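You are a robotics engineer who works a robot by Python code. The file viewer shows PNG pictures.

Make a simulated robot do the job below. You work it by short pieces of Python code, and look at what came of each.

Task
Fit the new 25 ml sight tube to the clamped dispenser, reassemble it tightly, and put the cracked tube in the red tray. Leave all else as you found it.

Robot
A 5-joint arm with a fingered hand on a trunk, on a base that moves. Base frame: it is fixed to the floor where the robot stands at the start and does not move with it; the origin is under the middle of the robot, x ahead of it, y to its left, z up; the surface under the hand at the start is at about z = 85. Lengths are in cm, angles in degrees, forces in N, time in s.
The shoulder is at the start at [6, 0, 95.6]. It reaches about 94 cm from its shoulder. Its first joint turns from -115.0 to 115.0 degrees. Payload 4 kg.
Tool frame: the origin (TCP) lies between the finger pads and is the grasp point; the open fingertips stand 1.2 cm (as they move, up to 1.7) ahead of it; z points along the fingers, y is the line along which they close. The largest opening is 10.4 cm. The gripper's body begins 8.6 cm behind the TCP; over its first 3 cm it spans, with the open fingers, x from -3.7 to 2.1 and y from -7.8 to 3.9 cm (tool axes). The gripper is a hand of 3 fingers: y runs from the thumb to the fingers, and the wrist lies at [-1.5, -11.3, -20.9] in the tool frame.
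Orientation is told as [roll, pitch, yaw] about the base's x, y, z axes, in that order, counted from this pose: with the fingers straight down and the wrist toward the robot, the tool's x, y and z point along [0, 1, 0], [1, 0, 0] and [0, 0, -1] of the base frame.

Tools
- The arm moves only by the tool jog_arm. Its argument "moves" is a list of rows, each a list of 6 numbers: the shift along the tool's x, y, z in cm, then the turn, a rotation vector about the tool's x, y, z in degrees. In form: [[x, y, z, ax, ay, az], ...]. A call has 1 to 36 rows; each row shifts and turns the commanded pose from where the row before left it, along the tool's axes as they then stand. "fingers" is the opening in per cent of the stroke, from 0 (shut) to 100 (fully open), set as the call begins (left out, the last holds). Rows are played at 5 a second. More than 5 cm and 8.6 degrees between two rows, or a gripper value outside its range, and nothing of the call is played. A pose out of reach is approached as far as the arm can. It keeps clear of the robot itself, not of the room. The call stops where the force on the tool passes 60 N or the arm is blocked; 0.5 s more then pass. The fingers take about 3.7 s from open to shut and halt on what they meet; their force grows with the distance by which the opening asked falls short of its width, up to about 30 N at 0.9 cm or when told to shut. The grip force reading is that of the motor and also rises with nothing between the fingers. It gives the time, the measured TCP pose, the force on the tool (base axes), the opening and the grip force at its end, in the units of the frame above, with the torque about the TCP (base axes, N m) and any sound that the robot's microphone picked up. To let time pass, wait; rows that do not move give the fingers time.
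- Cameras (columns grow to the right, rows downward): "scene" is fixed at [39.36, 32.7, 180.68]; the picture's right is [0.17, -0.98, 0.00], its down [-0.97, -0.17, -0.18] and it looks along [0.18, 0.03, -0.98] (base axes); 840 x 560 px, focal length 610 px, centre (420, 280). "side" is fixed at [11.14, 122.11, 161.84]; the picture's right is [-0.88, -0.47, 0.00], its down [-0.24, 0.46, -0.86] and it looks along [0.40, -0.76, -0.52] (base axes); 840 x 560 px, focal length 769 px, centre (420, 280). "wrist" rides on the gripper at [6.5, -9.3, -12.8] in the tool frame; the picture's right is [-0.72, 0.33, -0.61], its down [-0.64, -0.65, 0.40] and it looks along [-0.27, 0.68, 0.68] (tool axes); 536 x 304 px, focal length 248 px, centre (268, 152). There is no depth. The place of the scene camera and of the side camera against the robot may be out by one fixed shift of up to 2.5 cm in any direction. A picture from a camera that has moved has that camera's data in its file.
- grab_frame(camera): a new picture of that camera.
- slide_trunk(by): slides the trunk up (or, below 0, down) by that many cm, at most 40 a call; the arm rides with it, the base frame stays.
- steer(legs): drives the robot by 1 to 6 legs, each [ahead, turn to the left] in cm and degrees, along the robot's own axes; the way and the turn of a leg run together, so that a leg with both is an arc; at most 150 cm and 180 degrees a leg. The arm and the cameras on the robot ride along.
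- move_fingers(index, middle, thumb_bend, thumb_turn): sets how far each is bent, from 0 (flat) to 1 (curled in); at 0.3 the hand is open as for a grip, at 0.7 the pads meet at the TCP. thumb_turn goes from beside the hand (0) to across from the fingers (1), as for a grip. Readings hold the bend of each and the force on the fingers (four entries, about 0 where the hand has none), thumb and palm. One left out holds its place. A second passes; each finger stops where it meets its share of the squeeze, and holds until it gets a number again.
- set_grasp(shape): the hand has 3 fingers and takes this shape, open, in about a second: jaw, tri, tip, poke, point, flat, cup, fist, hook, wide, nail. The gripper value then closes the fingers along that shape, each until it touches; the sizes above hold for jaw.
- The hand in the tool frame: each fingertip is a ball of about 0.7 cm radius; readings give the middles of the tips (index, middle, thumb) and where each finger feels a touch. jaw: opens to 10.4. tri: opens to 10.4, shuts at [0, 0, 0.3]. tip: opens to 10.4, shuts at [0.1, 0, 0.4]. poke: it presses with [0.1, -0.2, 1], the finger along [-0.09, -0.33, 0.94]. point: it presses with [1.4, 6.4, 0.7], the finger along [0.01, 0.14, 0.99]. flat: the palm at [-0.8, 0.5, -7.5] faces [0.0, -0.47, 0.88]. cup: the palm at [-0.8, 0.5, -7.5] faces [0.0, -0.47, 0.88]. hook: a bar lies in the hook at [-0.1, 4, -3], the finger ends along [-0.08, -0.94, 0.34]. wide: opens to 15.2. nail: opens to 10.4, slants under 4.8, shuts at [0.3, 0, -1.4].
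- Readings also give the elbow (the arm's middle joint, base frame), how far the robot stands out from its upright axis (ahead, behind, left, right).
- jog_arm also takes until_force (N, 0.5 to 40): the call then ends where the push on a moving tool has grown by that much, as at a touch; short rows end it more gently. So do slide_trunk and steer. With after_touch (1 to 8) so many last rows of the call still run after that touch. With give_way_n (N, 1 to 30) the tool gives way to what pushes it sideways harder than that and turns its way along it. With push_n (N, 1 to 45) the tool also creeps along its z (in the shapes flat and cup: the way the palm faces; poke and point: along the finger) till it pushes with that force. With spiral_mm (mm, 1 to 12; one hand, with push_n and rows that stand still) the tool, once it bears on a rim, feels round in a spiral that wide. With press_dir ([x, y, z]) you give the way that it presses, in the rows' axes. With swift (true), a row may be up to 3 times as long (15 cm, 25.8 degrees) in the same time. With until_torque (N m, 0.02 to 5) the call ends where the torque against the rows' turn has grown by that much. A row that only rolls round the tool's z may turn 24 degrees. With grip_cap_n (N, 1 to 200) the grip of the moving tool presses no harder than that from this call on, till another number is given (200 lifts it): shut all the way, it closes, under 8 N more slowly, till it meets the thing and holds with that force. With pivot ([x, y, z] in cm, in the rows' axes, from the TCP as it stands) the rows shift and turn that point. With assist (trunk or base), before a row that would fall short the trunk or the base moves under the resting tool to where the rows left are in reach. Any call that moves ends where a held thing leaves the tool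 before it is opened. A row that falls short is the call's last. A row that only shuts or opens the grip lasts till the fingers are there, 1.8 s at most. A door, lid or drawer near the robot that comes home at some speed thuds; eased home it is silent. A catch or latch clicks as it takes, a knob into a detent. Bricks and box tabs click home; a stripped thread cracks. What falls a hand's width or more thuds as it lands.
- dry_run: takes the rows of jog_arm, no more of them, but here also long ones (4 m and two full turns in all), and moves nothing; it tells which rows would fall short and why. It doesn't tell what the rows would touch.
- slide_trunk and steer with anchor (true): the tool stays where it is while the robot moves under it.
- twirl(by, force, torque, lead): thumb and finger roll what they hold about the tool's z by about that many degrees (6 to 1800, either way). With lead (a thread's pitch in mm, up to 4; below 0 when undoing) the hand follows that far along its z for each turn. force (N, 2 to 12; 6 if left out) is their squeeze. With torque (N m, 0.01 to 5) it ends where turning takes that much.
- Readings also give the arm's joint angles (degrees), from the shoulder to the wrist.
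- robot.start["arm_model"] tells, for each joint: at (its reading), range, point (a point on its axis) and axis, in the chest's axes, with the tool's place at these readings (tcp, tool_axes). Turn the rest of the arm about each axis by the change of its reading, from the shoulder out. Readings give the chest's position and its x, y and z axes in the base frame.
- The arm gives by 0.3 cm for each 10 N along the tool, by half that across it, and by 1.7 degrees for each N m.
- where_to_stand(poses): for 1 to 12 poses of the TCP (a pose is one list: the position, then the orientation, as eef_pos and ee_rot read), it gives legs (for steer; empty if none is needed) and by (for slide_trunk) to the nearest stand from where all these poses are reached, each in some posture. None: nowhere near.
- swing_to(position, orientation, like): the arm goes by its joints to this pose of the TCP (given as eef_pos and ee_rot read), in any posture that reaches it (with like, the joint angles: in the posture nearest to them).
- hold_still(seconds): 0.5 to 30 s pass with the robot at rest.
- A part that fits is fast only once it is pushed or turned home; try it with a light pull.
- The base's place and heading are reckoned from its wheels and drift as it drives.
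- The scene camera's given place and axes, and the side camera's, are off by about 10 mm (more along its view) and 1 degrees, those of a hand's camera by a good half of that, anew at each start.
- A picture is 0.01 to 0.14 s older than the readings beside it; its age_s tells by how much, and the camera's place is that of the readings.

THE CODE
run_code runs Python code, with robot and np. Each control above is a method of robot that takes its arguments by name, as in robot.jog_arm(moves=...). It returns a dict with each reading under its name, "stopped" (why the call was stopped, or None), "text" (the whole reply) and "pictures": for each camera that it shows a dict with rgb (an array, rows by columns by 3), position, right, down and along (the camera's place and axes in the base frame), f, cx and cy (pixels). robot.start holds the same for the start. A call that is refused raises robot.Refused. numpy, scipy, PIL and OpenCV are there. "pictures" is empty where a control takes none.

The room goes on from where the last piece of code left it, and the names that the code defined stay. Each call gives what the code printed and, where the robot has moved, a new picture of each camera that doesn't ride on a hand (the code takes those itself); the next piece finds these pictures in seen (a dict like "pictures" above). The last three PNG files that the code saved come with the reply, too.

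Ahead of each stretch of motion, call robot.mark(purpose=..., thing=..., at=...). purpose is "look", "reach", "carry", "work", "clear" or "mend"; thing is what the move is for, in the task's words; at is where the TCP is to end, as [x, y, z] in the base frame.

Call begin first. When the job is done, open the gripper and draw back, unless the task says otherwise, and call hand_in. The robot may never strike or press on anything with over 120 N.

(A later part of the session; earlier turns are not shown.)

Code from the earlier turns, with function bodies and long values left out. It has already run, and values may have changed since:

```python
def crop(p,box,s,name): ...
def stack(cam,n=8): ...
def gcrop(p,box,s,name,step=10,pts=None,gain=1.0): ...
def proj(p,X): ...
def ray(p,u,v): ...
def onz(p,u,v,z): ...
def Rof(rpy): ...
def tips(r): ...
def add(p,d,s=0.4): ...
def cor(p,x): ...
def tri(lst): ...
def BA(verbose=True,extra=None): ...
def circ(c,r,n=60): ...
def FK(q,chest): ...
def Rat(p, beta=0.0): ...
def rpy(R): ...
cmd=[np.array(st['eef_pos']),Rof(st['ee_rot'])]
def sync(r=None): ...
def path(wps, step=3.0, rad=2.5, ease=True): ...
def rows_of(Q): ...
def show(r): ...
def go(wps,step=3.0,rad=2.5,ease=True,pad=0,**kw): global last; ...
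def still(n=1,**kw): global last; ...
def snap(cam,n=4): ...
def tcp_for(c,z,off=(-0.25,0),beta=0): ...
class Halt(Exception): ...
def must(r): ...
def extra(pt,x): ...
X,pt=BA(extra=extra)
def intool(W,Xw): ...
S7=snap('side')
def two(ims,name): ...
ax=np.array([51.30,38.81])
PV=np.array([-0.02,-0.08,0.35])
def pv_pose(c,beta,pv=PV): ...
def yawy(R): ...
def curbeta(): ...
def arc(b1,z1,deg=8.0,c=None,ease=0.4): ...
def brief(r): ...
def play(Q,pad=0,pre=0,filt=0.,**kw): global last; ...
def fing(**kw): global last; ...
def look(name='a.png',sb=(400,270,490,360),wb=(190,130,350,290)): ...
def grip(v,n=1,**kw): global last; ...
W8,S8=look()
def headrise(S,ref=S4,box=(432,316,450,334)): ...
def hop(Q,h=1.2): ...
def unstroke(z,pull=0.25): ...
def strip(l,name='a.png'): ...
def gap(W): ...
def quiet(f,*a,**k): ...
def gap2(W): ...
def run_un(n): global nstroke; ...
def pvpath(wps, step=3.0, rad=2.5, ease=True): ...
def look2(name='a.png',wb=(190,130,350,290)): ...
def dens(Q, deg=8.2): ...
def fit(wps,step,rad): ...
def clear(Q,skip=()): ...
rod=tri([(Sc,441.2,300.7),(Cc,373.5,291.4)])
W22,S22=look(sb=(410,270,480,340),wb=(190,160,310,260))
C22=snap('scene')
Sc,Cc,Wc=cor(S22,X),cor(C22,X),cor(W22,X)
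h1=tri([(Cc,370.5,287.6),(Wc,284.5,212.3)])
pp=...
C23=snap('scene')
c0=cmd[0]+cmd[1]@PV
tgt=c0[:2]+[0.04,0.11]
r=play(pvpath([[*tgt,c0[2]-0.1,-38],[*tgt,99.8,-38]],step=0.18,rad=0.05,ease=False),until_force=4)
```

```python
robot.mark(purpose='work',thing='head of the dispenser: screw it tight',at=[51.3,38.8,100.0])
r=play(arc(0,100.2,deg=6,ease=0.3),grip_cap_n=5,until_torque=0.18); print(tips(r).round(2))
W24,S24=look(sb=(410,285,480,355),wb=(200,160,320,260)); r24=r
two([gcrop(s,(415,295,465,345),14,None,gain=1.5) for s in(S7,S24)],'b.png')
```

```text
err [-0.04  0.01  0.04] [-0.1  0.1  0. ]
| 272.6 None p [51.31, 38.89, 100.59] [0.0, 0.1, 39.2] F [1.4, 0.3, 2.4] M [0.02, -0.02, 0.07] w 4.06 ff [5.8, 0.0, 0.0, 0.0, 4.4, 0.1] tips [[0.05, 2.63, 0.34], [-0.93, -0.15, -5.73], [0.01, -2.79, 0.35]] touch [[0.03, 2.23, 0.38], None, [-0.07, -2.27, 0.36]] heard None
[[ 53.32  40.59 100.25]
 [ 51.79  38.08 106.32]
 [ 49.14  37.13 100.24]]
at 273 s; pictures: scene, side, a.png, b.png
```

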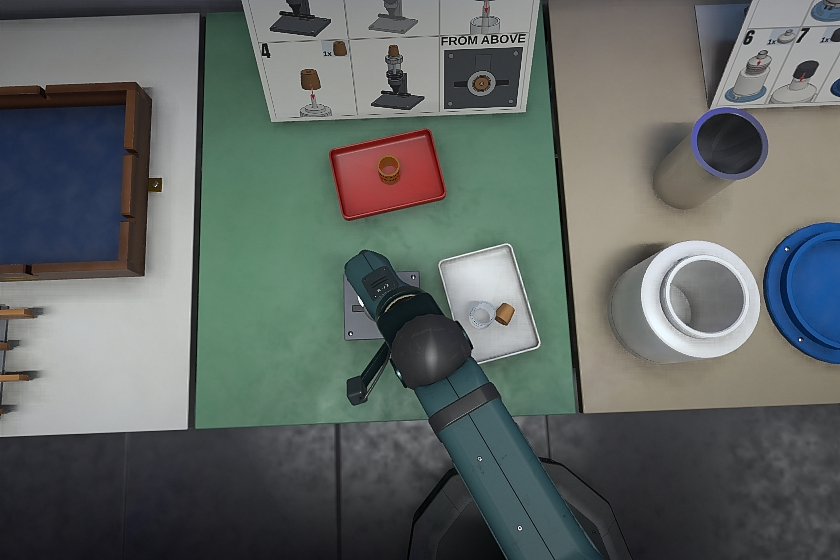

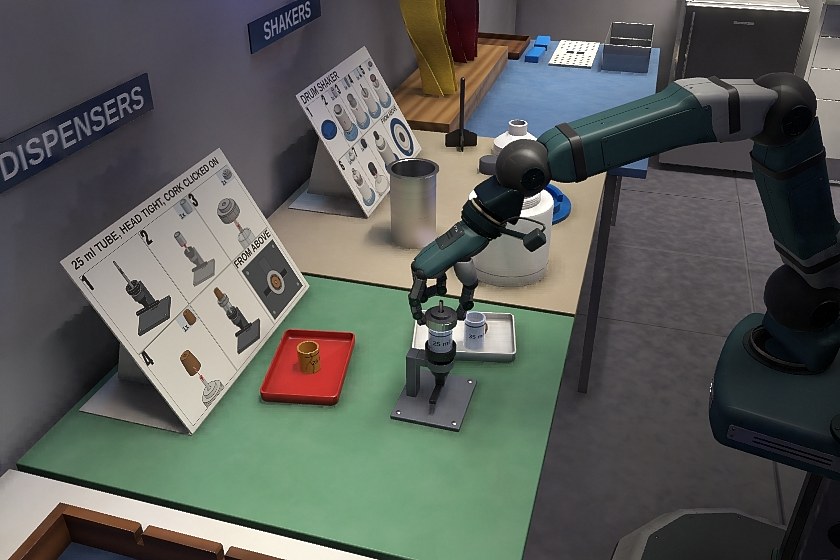

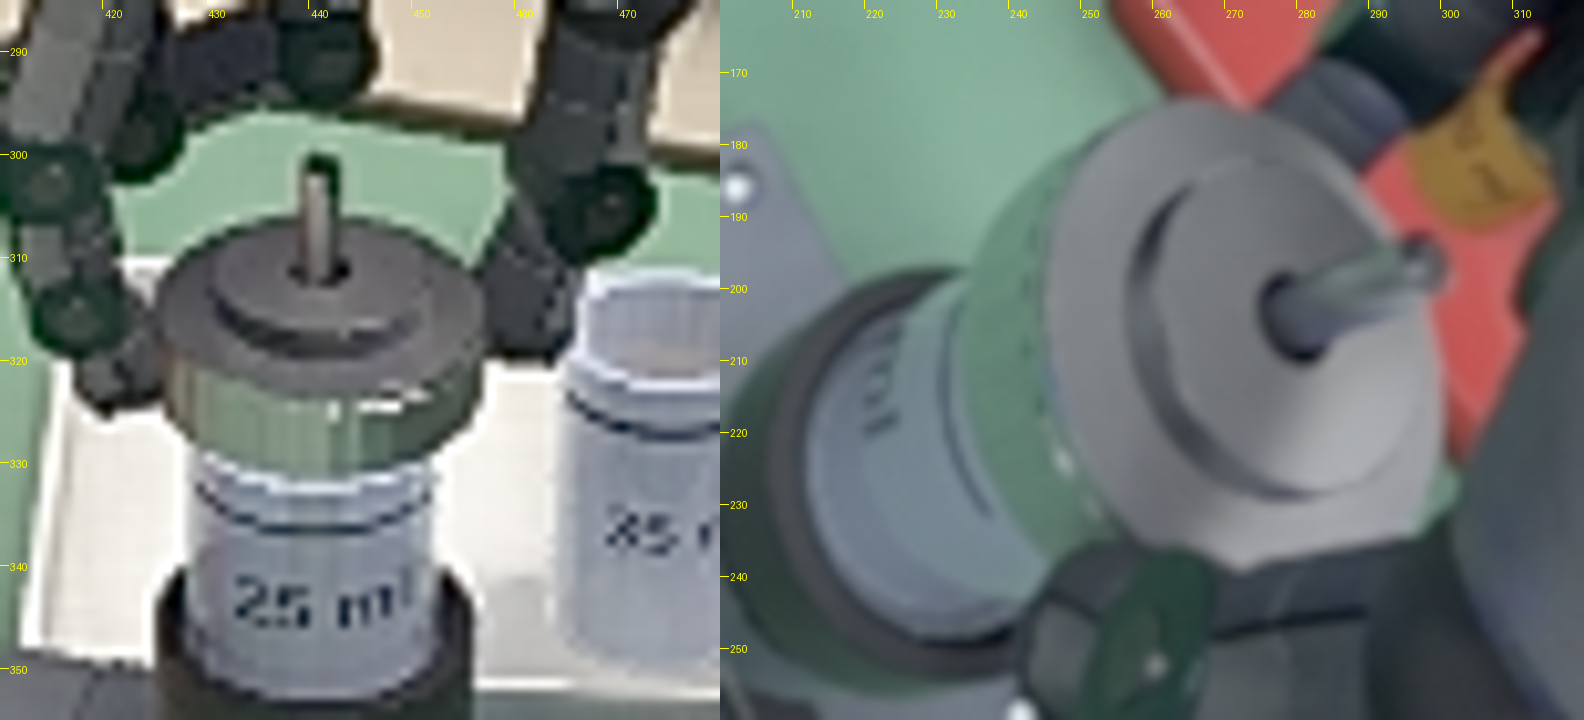

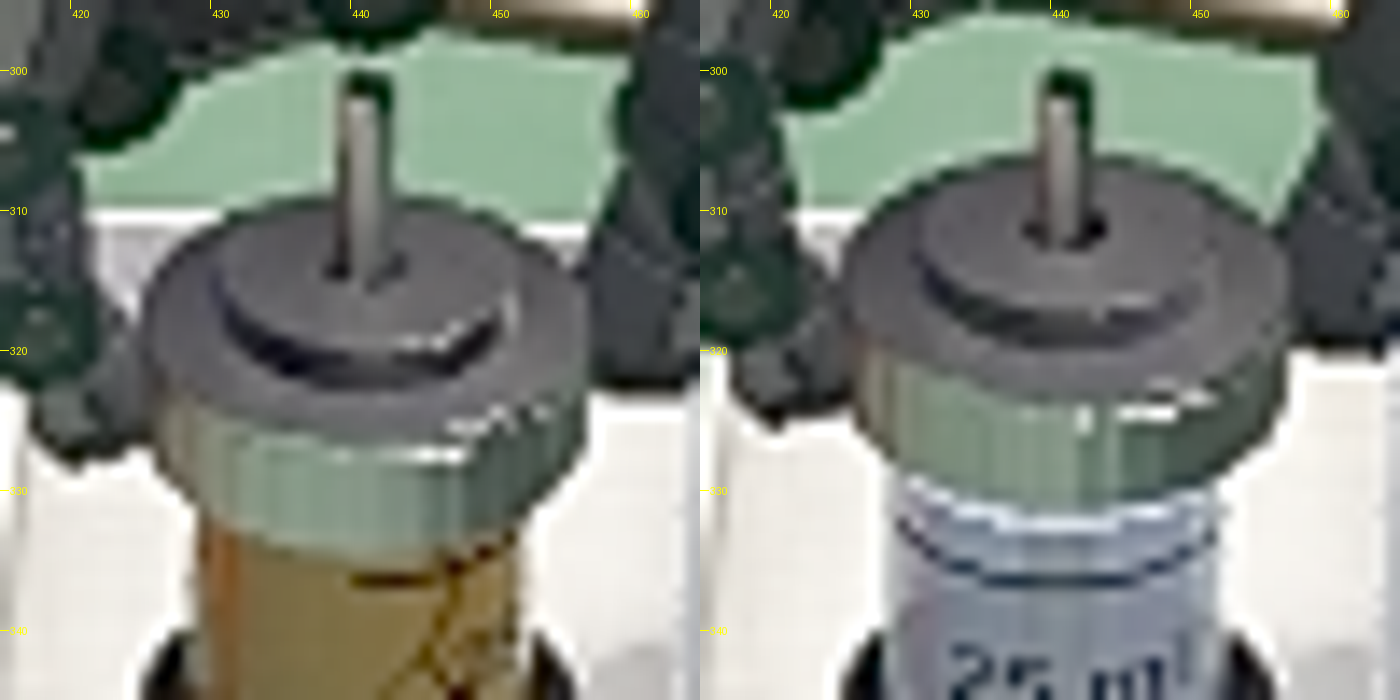

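```python
r=must(play(arc(42,100.15,deg=8.3,ease=0.3),pad=0,until_torque=0.18))
sshots=[snap('side',3)]; wshots=[]; nin=1
def edge(S):
    a=np.asarray(S['rgb'],float)[322:340,436:446].mean(1); y=a[:,2]-a[:,1]
    return a.mean(1).round().astype(int).tolist()
def instroke(cap=7,tq=0.2):
    global nin
    z=100.18-0.031*nin
    must(grip(52))
    must(play(hop(arc(-42,z,deg=8.3,ease=0.3)),filt=0.25))
    r=must(grip(0,grip_cap_n=cap)); wshots.append(snap('wrist',3))
    r=play(arc(42,z-0.06,deg=8.3,ease=0.3),until_torque=tq); nin+=1
    sshots.append(snap('side',3))
    print('STROKE',nin,r['stopped'],'F',r['ft_force'],'M',r['moment'],'tips',r['fingertips'][0],r['fingertips'][2],edge(sshots[-1])[6:14])
    return r
def run_in(n):
    for i in range(n):
        r=instroke()
        if r['stopped'] or r.get('heard') or r['moment'][2]>0.13 or abs(r['fingertips'][0][0]-r['fingertips'][2][0])>0.5: print('maybe tight'); break
quiet(run_in,3)
two([gcrop(s,(415,295,465,345),9,None,gain=1.5) for s in(sshots[0],sshots[-1],S8)],'b.png'); strip(wshots[-3:])
```

```text
err [-0.04 -0.07  0.06] [-0.1  0.1  0. ]
| 274.9 None p [51.32, 38.51, 100.48] [41.9, 0.1, -4.8] F [0.4, 0.7, 2.7] M [-0.04, 0.0, 0.01] w 4.05 ff [5.0, 0.0, 0.0, 0.0, 5.1, 0.0] tips [[-0.01, 2.53, 0.4], [-0.93, -0.15, -5.73], [-0.05, -2.93, 0.3]] touch [[-0.04, 2.09, 0.41], None, [-0.01, -2.27, 0.3]] heard None
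STROKE 2 None F [-1.4, -0.6, -0.6] M [-0.02, -0.04, 0.06] tips [0.02, 2.56, 0.4] [-0.04, -2.87, 0.31] [94, 94, 89, 98, 200, 97, 109, 120]
STROKE 3 None F [-0.6, 0.1, -0.2] M [0.0, -0.01, 0.09] tips [0.02, 2.62, 0.42] [-0.06, -2.89, 0.34] [101, 100, 100, 92, 191, 98, 109, 120]
| 301.9 None p [51.02, 38.8, 100.28] [-42.0, 0.1, 84.5] F [-0.3, -0.1, 0.0] M [-0.05, -0.03, 0.01] w 5.45 ff [0.0, 0.0, 0.1, 0.0, 0.0, 0.0] tips [[-0.04, 3.39, 0.4], [-0.91, -0.41, -4.66], [-0.02, -3.45, 0.4]] touch None heard None
| 303.4 None p [51.06, 38.84, 100.26] [-41.9, 0.0, 84.4] F [0.07, -0.06, 0.26] M [0.01, -0.01, 0.03] w 4.13 ff [5.8, 0.0, 0.0, 0.0, 6.3, 0.0] tips [[-0.04, 2.78, 0.42], [-0.93, -0.34, -5.2], [0.07, -2.72, 0.21]] touch [[-0.04, 2.35, 0.4], None, [0.14, -2.19, 0.28]] heard None
  err [-0.11 -0.01 -0.03] [-0.2  0.1 -0.1]
| 307.4 None p [51.25, 38.57, 100.27] [41.8, 0.1, -4.9] F [-3.8, 1.4, -1.1] M [-0.05, 0.0, 0.03] w 4.02 ff [4.9, 0.0, 0.1, 0.0, 7.5, 0.0] tips [[0.09, 2.72, 0.36], [-0.85, -0.32, -5.84], [-0.09, -2.89, 0.23]] touch [[-0.04, 2.21, 0.3], None, [-0.01, -2.26, 0.36]] heard None
STROKE 4 None F [-3.8, 1.4, -1.1] M [-0.05, 0.0, 0.03] tips [0.09, 2.72, 0.36] [-0.09, -2.89, 0.23] [97, 98, 97, 89, 178, 100, 109, 120]
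at 307 s; pictures: scene, side, b.png, a.png
```

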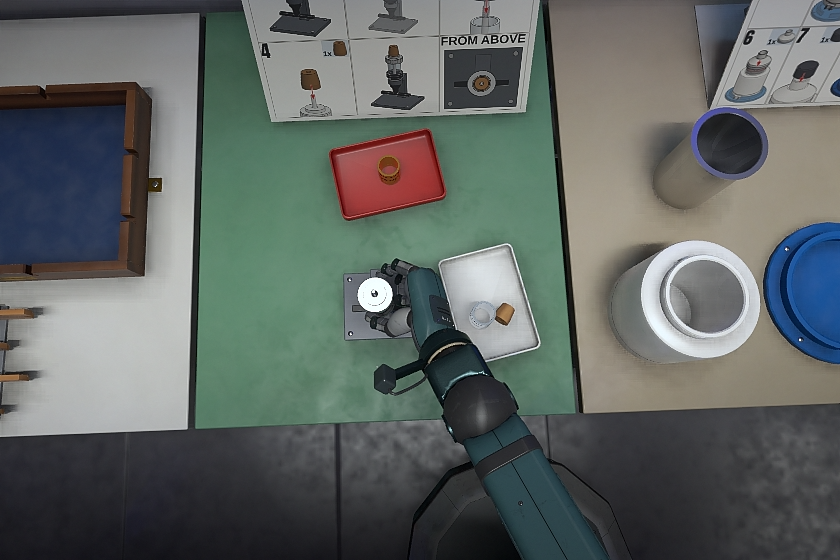

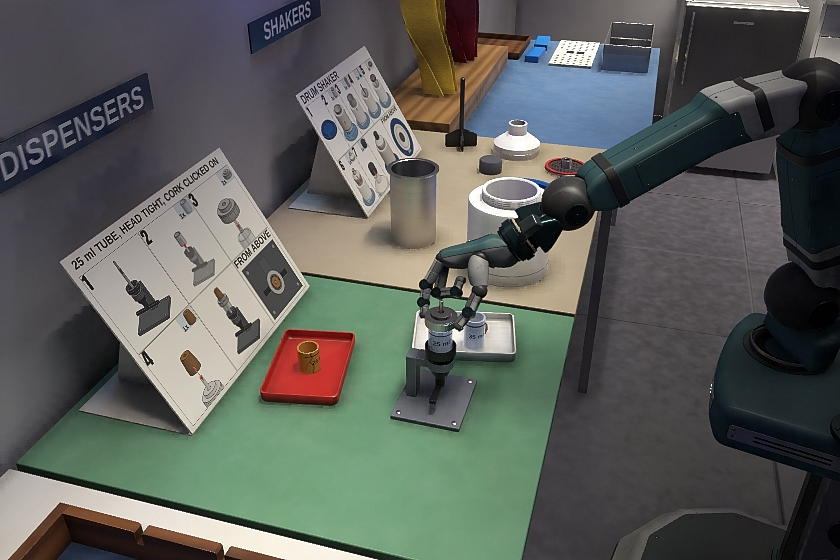

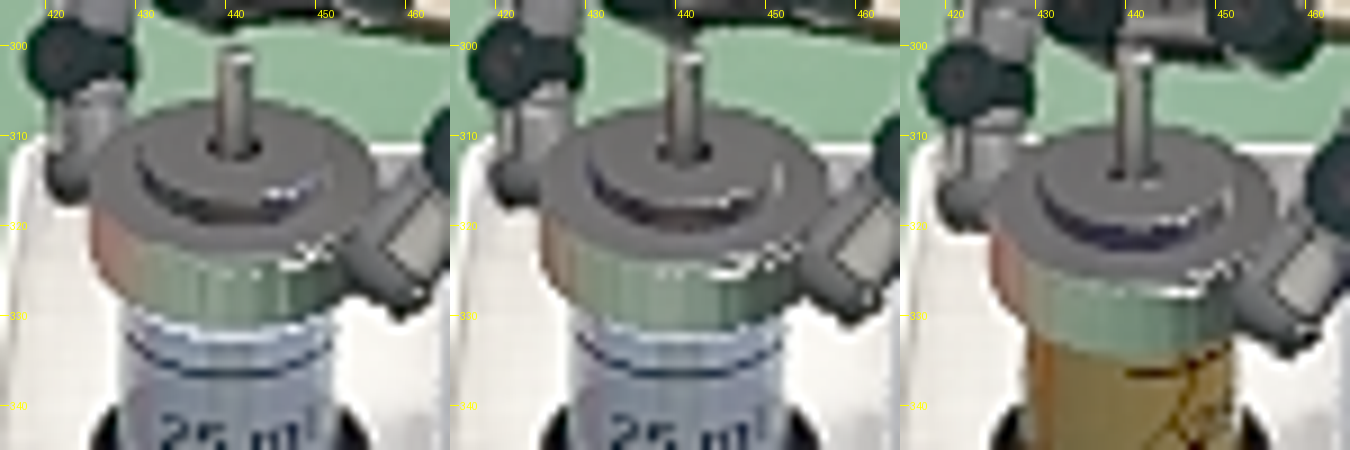

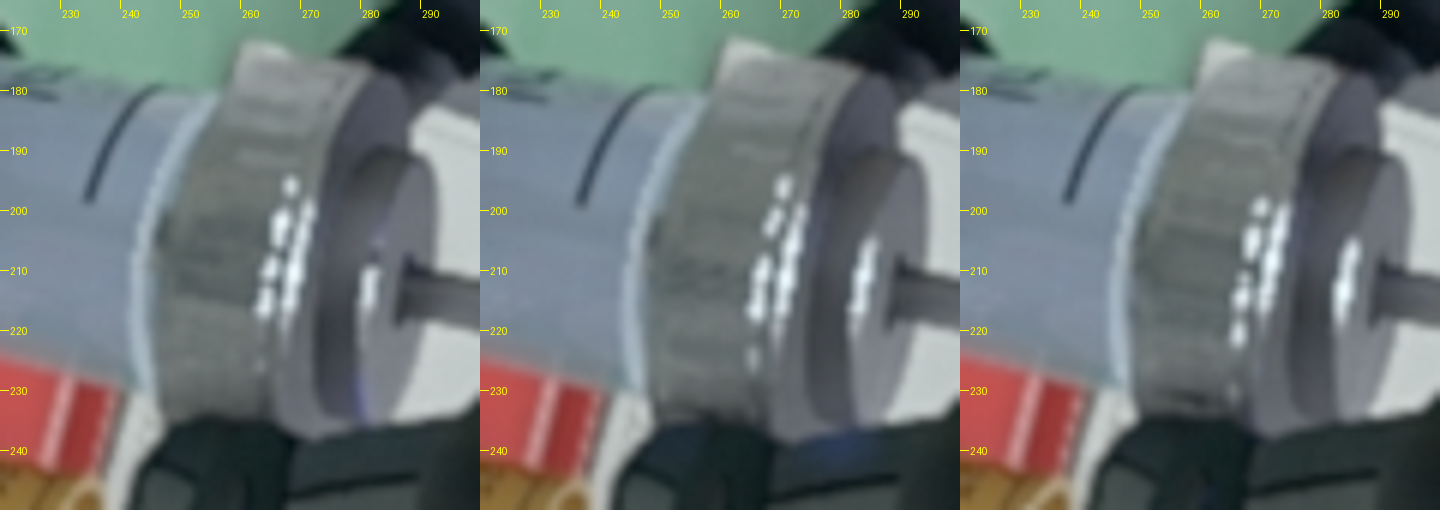

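```python
def instroke(cap=7,tq=0.2,deg=8.3):
    global nin
    z=100.24-0.031*min(nin,16)
    must(grip(52))
    must(play(hop(arc(-42,z,deg=8.3,ease=0.3)),filt=0.25))
    r=must(grip(0,grip_cap_n=cap)); wshots.append(snap('wrist',3))
    r=play(arc(42,z-0.08,deg=deg,ease=0.3),until_torque=tq); nin+=1
    sshots.append(snap('side',3))
    print('STROKE',nin,r['stopped'],'F',r['ft_force'],'M',r['moment'],'tips',r['fingertips'][0],r['fingertips'][2],edge(sshots[-1])[8:15])
    return r
quiet(run_in,10)
two([gcrop(s,(415,295,465,345),9,None,gain=1.5) for s in(sshots[0],sshots[-1],S8)],'b.png'); strip(wshots[-3:])
```

```text
STROKE 5 None F [-1.0, -2.1, -0.1] M [-0.05, -0.01, 0.07] tips [-0.08, 2.58, 0.36] [-0.1, -2.97, 0.29] [90, 84, 153, 102, 109, 120, 31]
STROKE 6 None F [-2.3, -1.8, 0.5] M [-0.05, -0.02, 0.05] tips [0.05, 2.55, 0.43] [0.02, -3.01, 0.32] [94, 90, 127, 105, 110, 120, 31]
STROKE 7 None F [-1.8, -0.5, 0.6] M [-0.02, 0.02, 0.03] tips [-0.03, 2.46, 0.43] [-0.09, -3.04, 0.38] [87, 85, 105, 109, 110, 120, 31]
STROKE 8 None F [-3.5, -0.9, 0.4] M [-0.02, -0.07, 0.05] tips [0.03, 2.62, 0.42] [0.11, -2.96, 0.29] [90, 90, 91, 109, 110, 120, 31]
STROKE 9 None F [-4.9, -1.0, 0.5] M [-0.05, -0.01, 0.06] tips [0.02, 2.71, 0.33] [0.04, -2.91, 0.38] [97, 97, 98, 108, 110, 120, 31]
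STROKE 10 None F [-1.1, -0.3, 0.9] M [-0.05, -0.03, 0.04] tips [-0.09, 2.52, 0.37] [-0.04, -2.99, 0.3] [97, 96, 97, 108, 110, 120, 31]
STROKE 11 None F [-1.8, -1.9, -0.6] M [-0.02, -0.07, 0.05] tips [-0.01, 2.53, 0.41] [0.02, -3.0, 0.31] [95, 96, 95, 104, 110, 120, 32]
STROKE 12 None F [-1.2, -4.7, 0.4] M [-0.04, -0.04, 0.06] tips [-0.07, 2.56, 0.39] [-0.17, -3.0, 0.31] [91, 90, 90, 94, 111, 119, 32]
STROKE 13 None F [-1.1, 1.2, 0.3] M [-0.06, -0.01, 0.07] tips [-0.01, 2.5, 0.42] [0.12, -3.01, 0.31] [90, 89, 90, 93, 111, 119, 32]
| 413.8 None p [51.22, 39.02, 100.06] [-42.2, 0.2, 84.4] F [-0.2, -0.3, 0.1] M [0.01, -0.03, 0.02] w 5.4 ff [0.1, 0.0, 0.0, 0.0, 0.0, 0.0] tips [[0.0, 3.4, 0.38], [-0.96, -0.38, -4.65], [-0.04, -3.56, 0.3]] touch None heard None
| 415.1 None p [51.14, 38.95, 100.04] [-42.0, 0.2, 84.4] F [0.65, 0.02, 0.0] M [0.0, 0.0, 0.0] w 4.05 ff [5.8, 0.1, 0.0, 0.1, 5.7, 0.1] tips [[-0.08, 2.6, 0.41], [-0.87, -0.33, -5.1], [-0.04, -2.85, 0.32]] touch [[0.1, 2.19, 0.31], None, [-0.01, -2.26, 0.3]] heard None
  err [ 0.08  0.11 -0.04] [0.  0.2 0. ]
| 419.1 None p [51.44, 38.69, 99.99] [42.0, 0.2, -4.8] F [-2.2, -0.1, -0.7] M [-0.04, 0.05, 0.02] w 3.87 ff [5.6, 0.0, 0.0, 0.0, 7.2, 0.1] tips [[-0.01, 2.4, 0.4], [-0.87, -0.23, -5.81], [-0.04, -2.85, 0.32]] touch [[0.07, 2.05, 0.43], None, [0.01, -2.44, 0.3]] heard None
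STROKE 14 None F [-2.2, -0.1, -0.7] M [-0.04, 0.05, 0.02] tips [-0.01, 2.4, 0.4] [-0.04, -2.85, 0.32] [91, 90, 90, 91, 111, 119, 32]
at 419 s; pictures: scene, side, b.png, a.png
```

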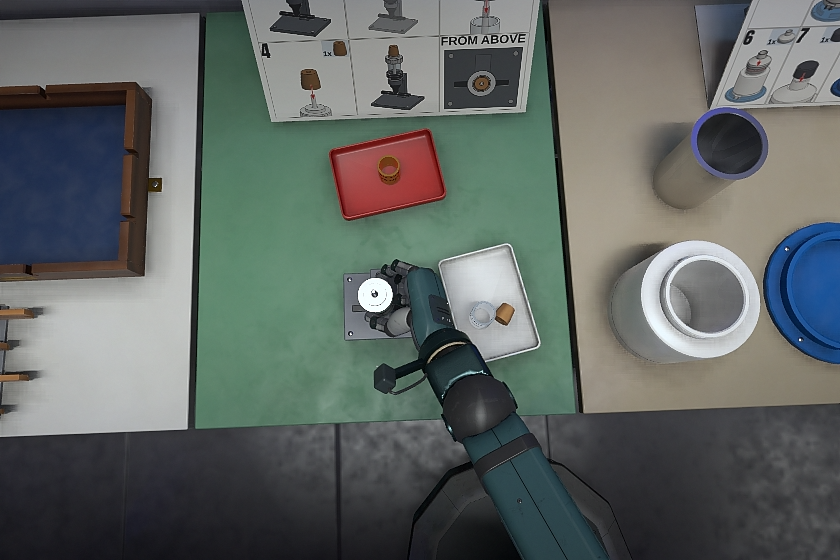

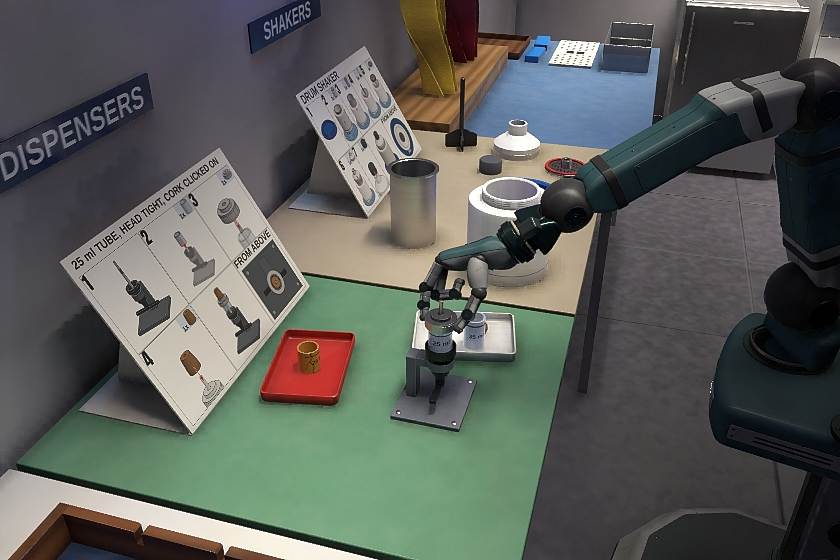

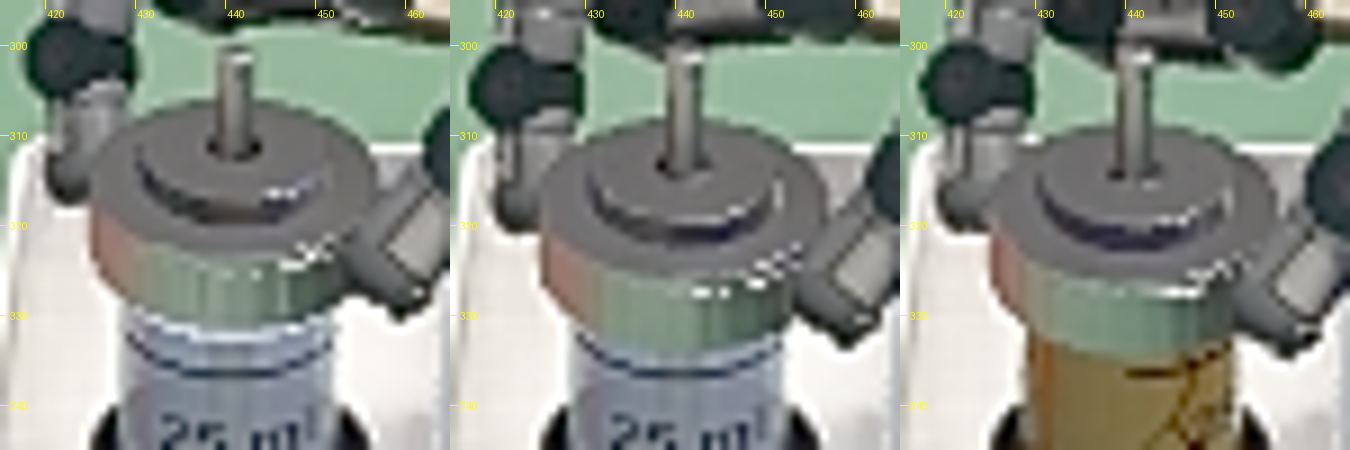

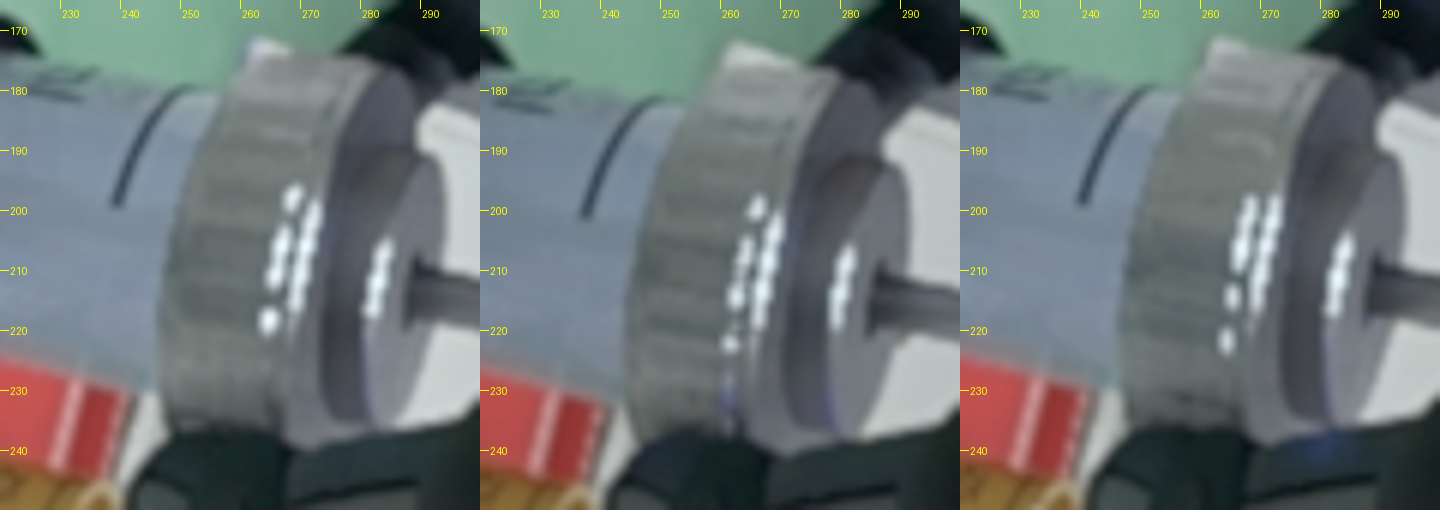

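```python
def run_in(n):
    for i in range(n):
        r=instroke(cap=11,tq=0.16,deg=7)
        if r['stopped'] or r.get('heard') or r['moment'][2]>0.13 or abs(r['fingertips'][0][0]-r['fingertips'][2][0])>0.5: print('maybe tight'); break
quiet(run_in,3)
two([gcrop(s,(415,295,465,345),12,None,gain=1.5) for s in(sshots[-1],S8)],'b.png'); W25,S25=look()
```

```text
STROKE 15 None F [-3.0, -2.3, 0.7] M [-0.08, -0.03, 0.06] tips [0.0, 2.46, 0.39] [-0.1, -2.91, 0.33] [94, 93, 92, 91, 110, 119, 31]
STROKE 16 None F [1.5, -1.8, 0.3] M [-0.01, -0.03, 0.02] tips [0.0, 2.63, 0.44] [0.02, -2.8, 0.35] [94, 93, 93, 94, 109, 119, 32]
| 447.4 None p [51.12, 39.04, 99.97] [-42.0, 0.1, 84.4] F [-0.1, -0.9, -0.4] M [0.01, 0.02, 0.01] w 5.44 ff [0.0, 0.1, 0.1, 0.1, 0.0, 0.1] tips [[-0.04, 3.37, 0.38], [-0.9, -0.47, -4.81], [-0.02, -3.54, 0.32]] touch None heard None
| 448.9 None p [51.07, 39.06, 99.93] [-42.0, 0.1, 84.5] F [0.1, 0.13, 0.0] M [0.0, 0.02, 0.07] w 3.89 ff [10.3, 0.1, 0.0, 0.1, 10.9, 0.1] tips [[-0.06, 2.58, 0.42], [-0.84, -0.36, -5.31], [-0.01, -2.82, 0.34]] touch [[0.01, 2.16, 0.41], None, [0.06, -2.23, 0.26]] heard None
| 453.4 stopped in row 19: the torque grew by the amount asked; the commanded pose is now the measured one p [51.18, 38.92, 100.01] [28.9, -0.3, 4.9] F [1.7, 0.4, -0.9] M [-0.06, -0.15, 0.11] w 3.85 ff [11.7, 0.0, 0.1, 0.0, 8.8, 0.0] tips [[-0.04, 2.65, 0.35], [-0.92, -0.29, -5.94], [0.16, -2.86, 0.3]] touch [[-0.11, 2.3, 0.37], None, [-0.01, -2.19, 0.21]] heard None
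STROKE 17 stopped in row 19: the torque grew by the amount asked; the commanded pose is now the measured one F [1.7, 0.4, -0.9] M [-0.06, -0.15, 0.11] tips [-0.04, 2.65, 0.35] [0.16, -2.86, 0.3] [93, 94, 92, 95, 105, 118, 31]
maybe tight
at 453 s; pictures: scene, side, b.png, a.png
```

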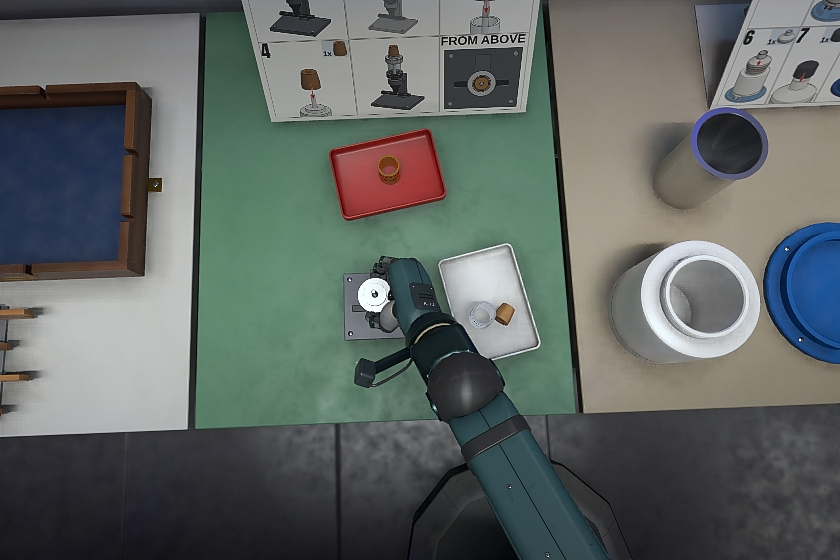

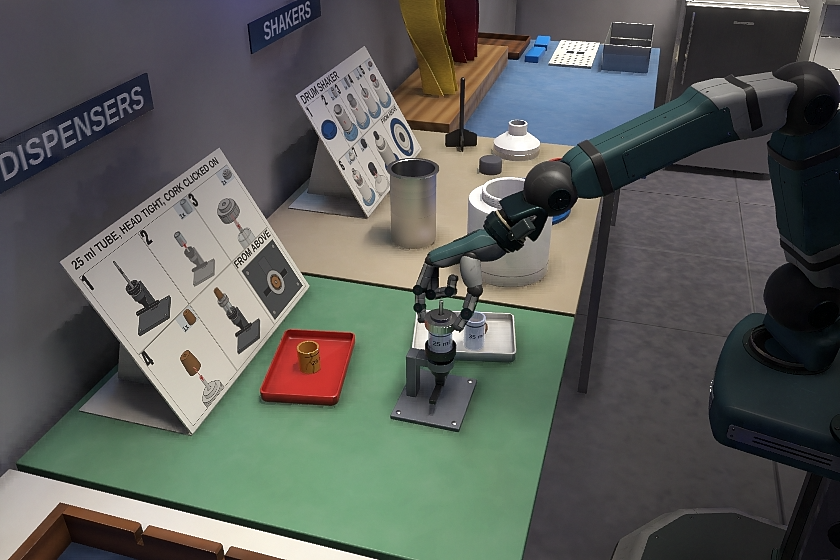

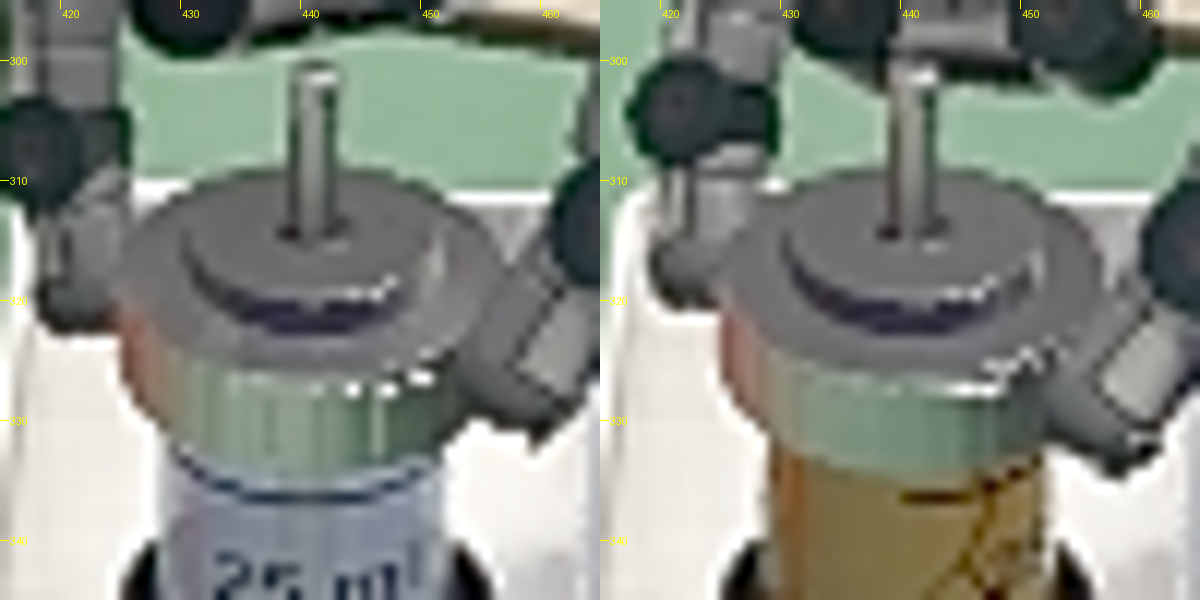

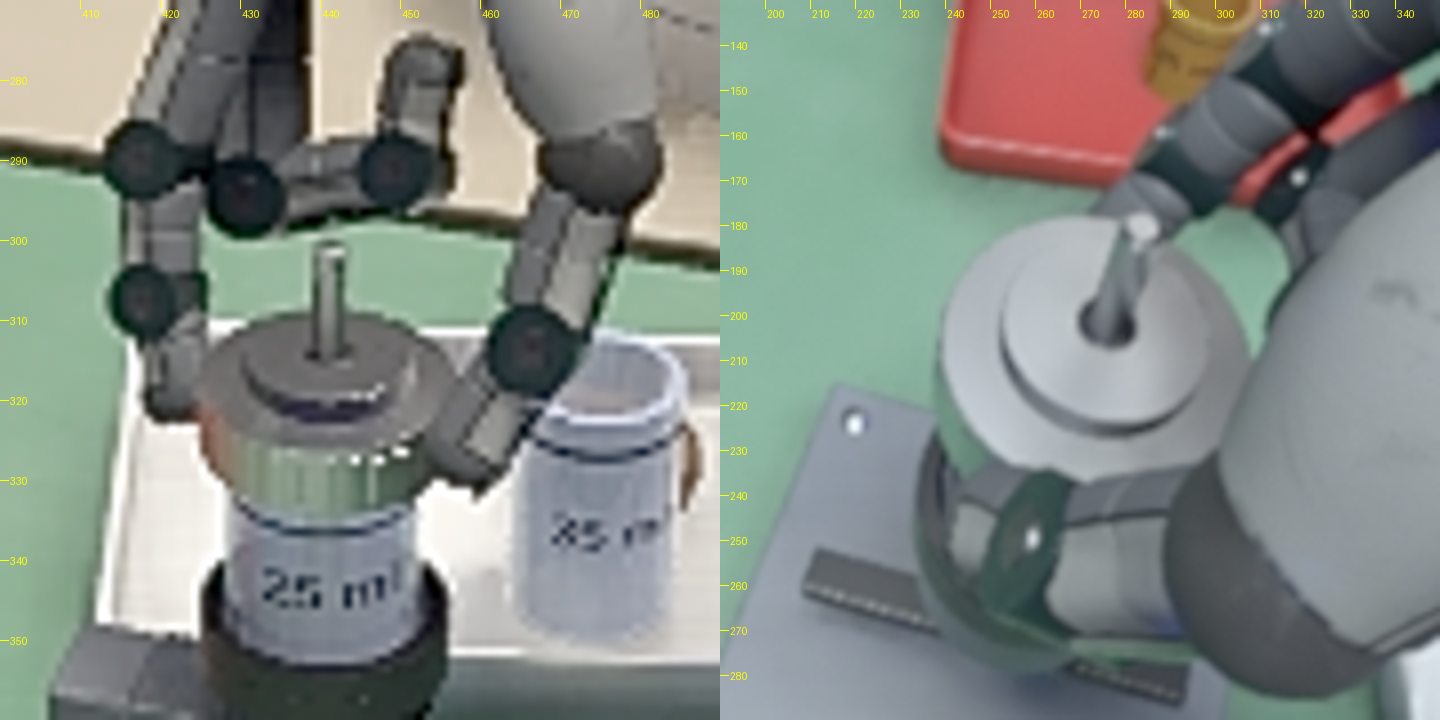

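```python
def axtq(r):
    F=np.array(r.get('mean force') or r['ft_force']); d=(np.array(r['eef_pos'])[:2]-ax)/100
    return r['moment'][2]+d[0]*F[1]-d[1]*F[0]
c0=cmd[0]+cmd[1]@PV; print(c0)
r=play(arc(39,99.7,deg=3.5,ease=0.2),pad=2,grip_cap_n=15,until_torque=0.35); print('torque',axtq(r),tips(r).round(2))
W26,S26=look()
two([gcrop(s,(415,295,465,345),9,None,gain=1.5) for s in(S25,S26,S8)],'b.png')
```

```text
[51.08898981 39.06439345 99.69350722]
  err [-0.01  0.21  0.19] [-0.2 -0.2  0.3]
| 454.9 None p [51.36, 38.81, 100.17] [38.8, -0.2, -2.7] F [1.52, 1.89, -0.39] M [-0.01, -0.11, 0.2] w 3.76 ff [13.7, 0.0, 0.0, 0.0, 13.1, 0.0] tips [[0.01, 2.61, 0.39], [-0.92, -0.29, -5.94], [-0.01, -2.85, 0.32]] touch [[-0.05, 2.19, 0.49], None, [0.03, -2.22, 0.22]] heard None
torque 0.20113400000000006 [[ 53.98  38.94  99.88]
 [ 50.85  34.39 104.22]
 [ 48.52  39.14  99.9 ]]
at 455 s; pictures: scene, side, a.png, b.png
```

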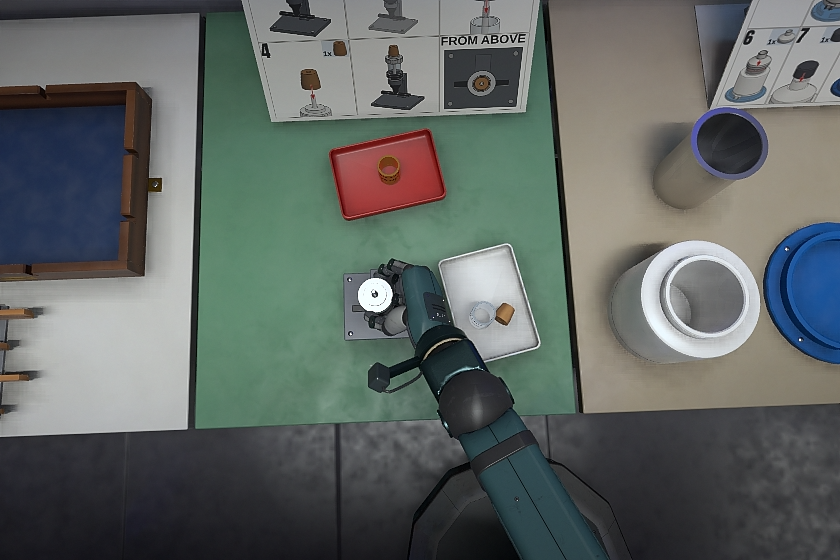

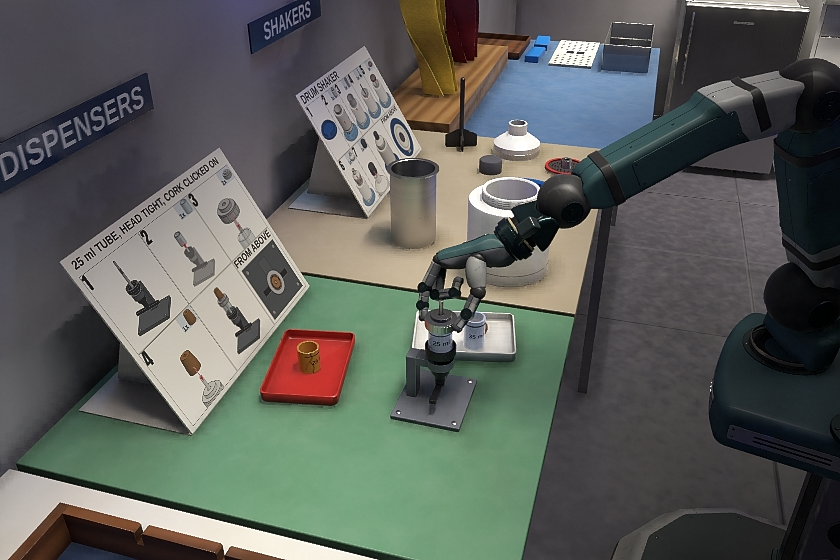

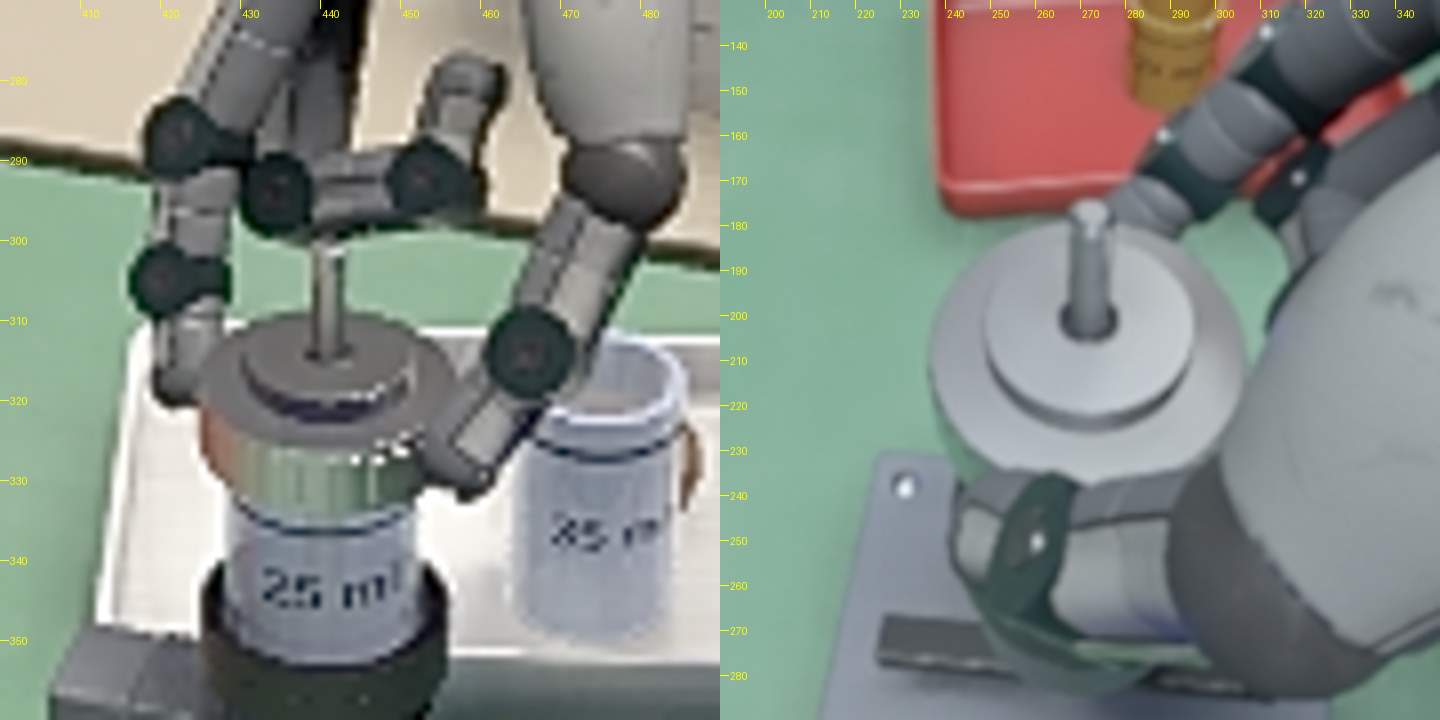

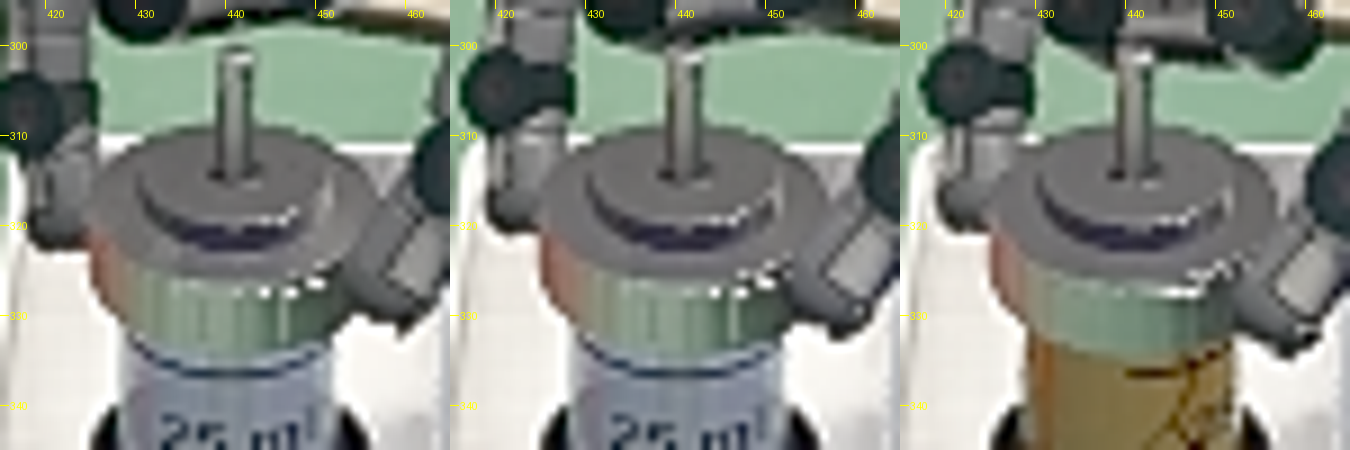

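```python
cmd[0]=cmd[0]+[0,0.12,0.12]
r=play(arc(54,99.72,deg=3.5,ease=0.2),pre=1,pad=2,grip_cap_n=24,until_torque=0.4); print('torque',axtq(r),tips(r).round(2))
W27,S27=look()
two([gcrop(s,(420,305,460,340),12,None,gain=1.5) for s in(S26,S27,S8)],'b.png')
```

```text
err [-0.15  0.12  0.14] [-0.1 -0.3  0.3]
| 457.0 None p [51.18, 38.65, 100.08] [54.0, -0.3, -10.1] F [1.16, 4.59, 2.32] M [-0.09, -0.12, 0.29] w 3.36 ff [23.1, 0.0, 0.0, 0.1, 24.1, 0.0] tips [[-0.12, 2.57, 0.37], [-0.92, -0.29, -5.94], [0.15, -2.69, 0.27]] touch [[-0.12, 2.2, 0.37], None, [0.0, -2.25, 0.28]] heard None
torque 0.2863480000000001 [[ 53.75  38.42  99.78]
 [ 49.94  33.44 102.83]
 [ 48.59  39.42 100.03]]
at 457 s; pictures: scene, side, a.png, b.png
```

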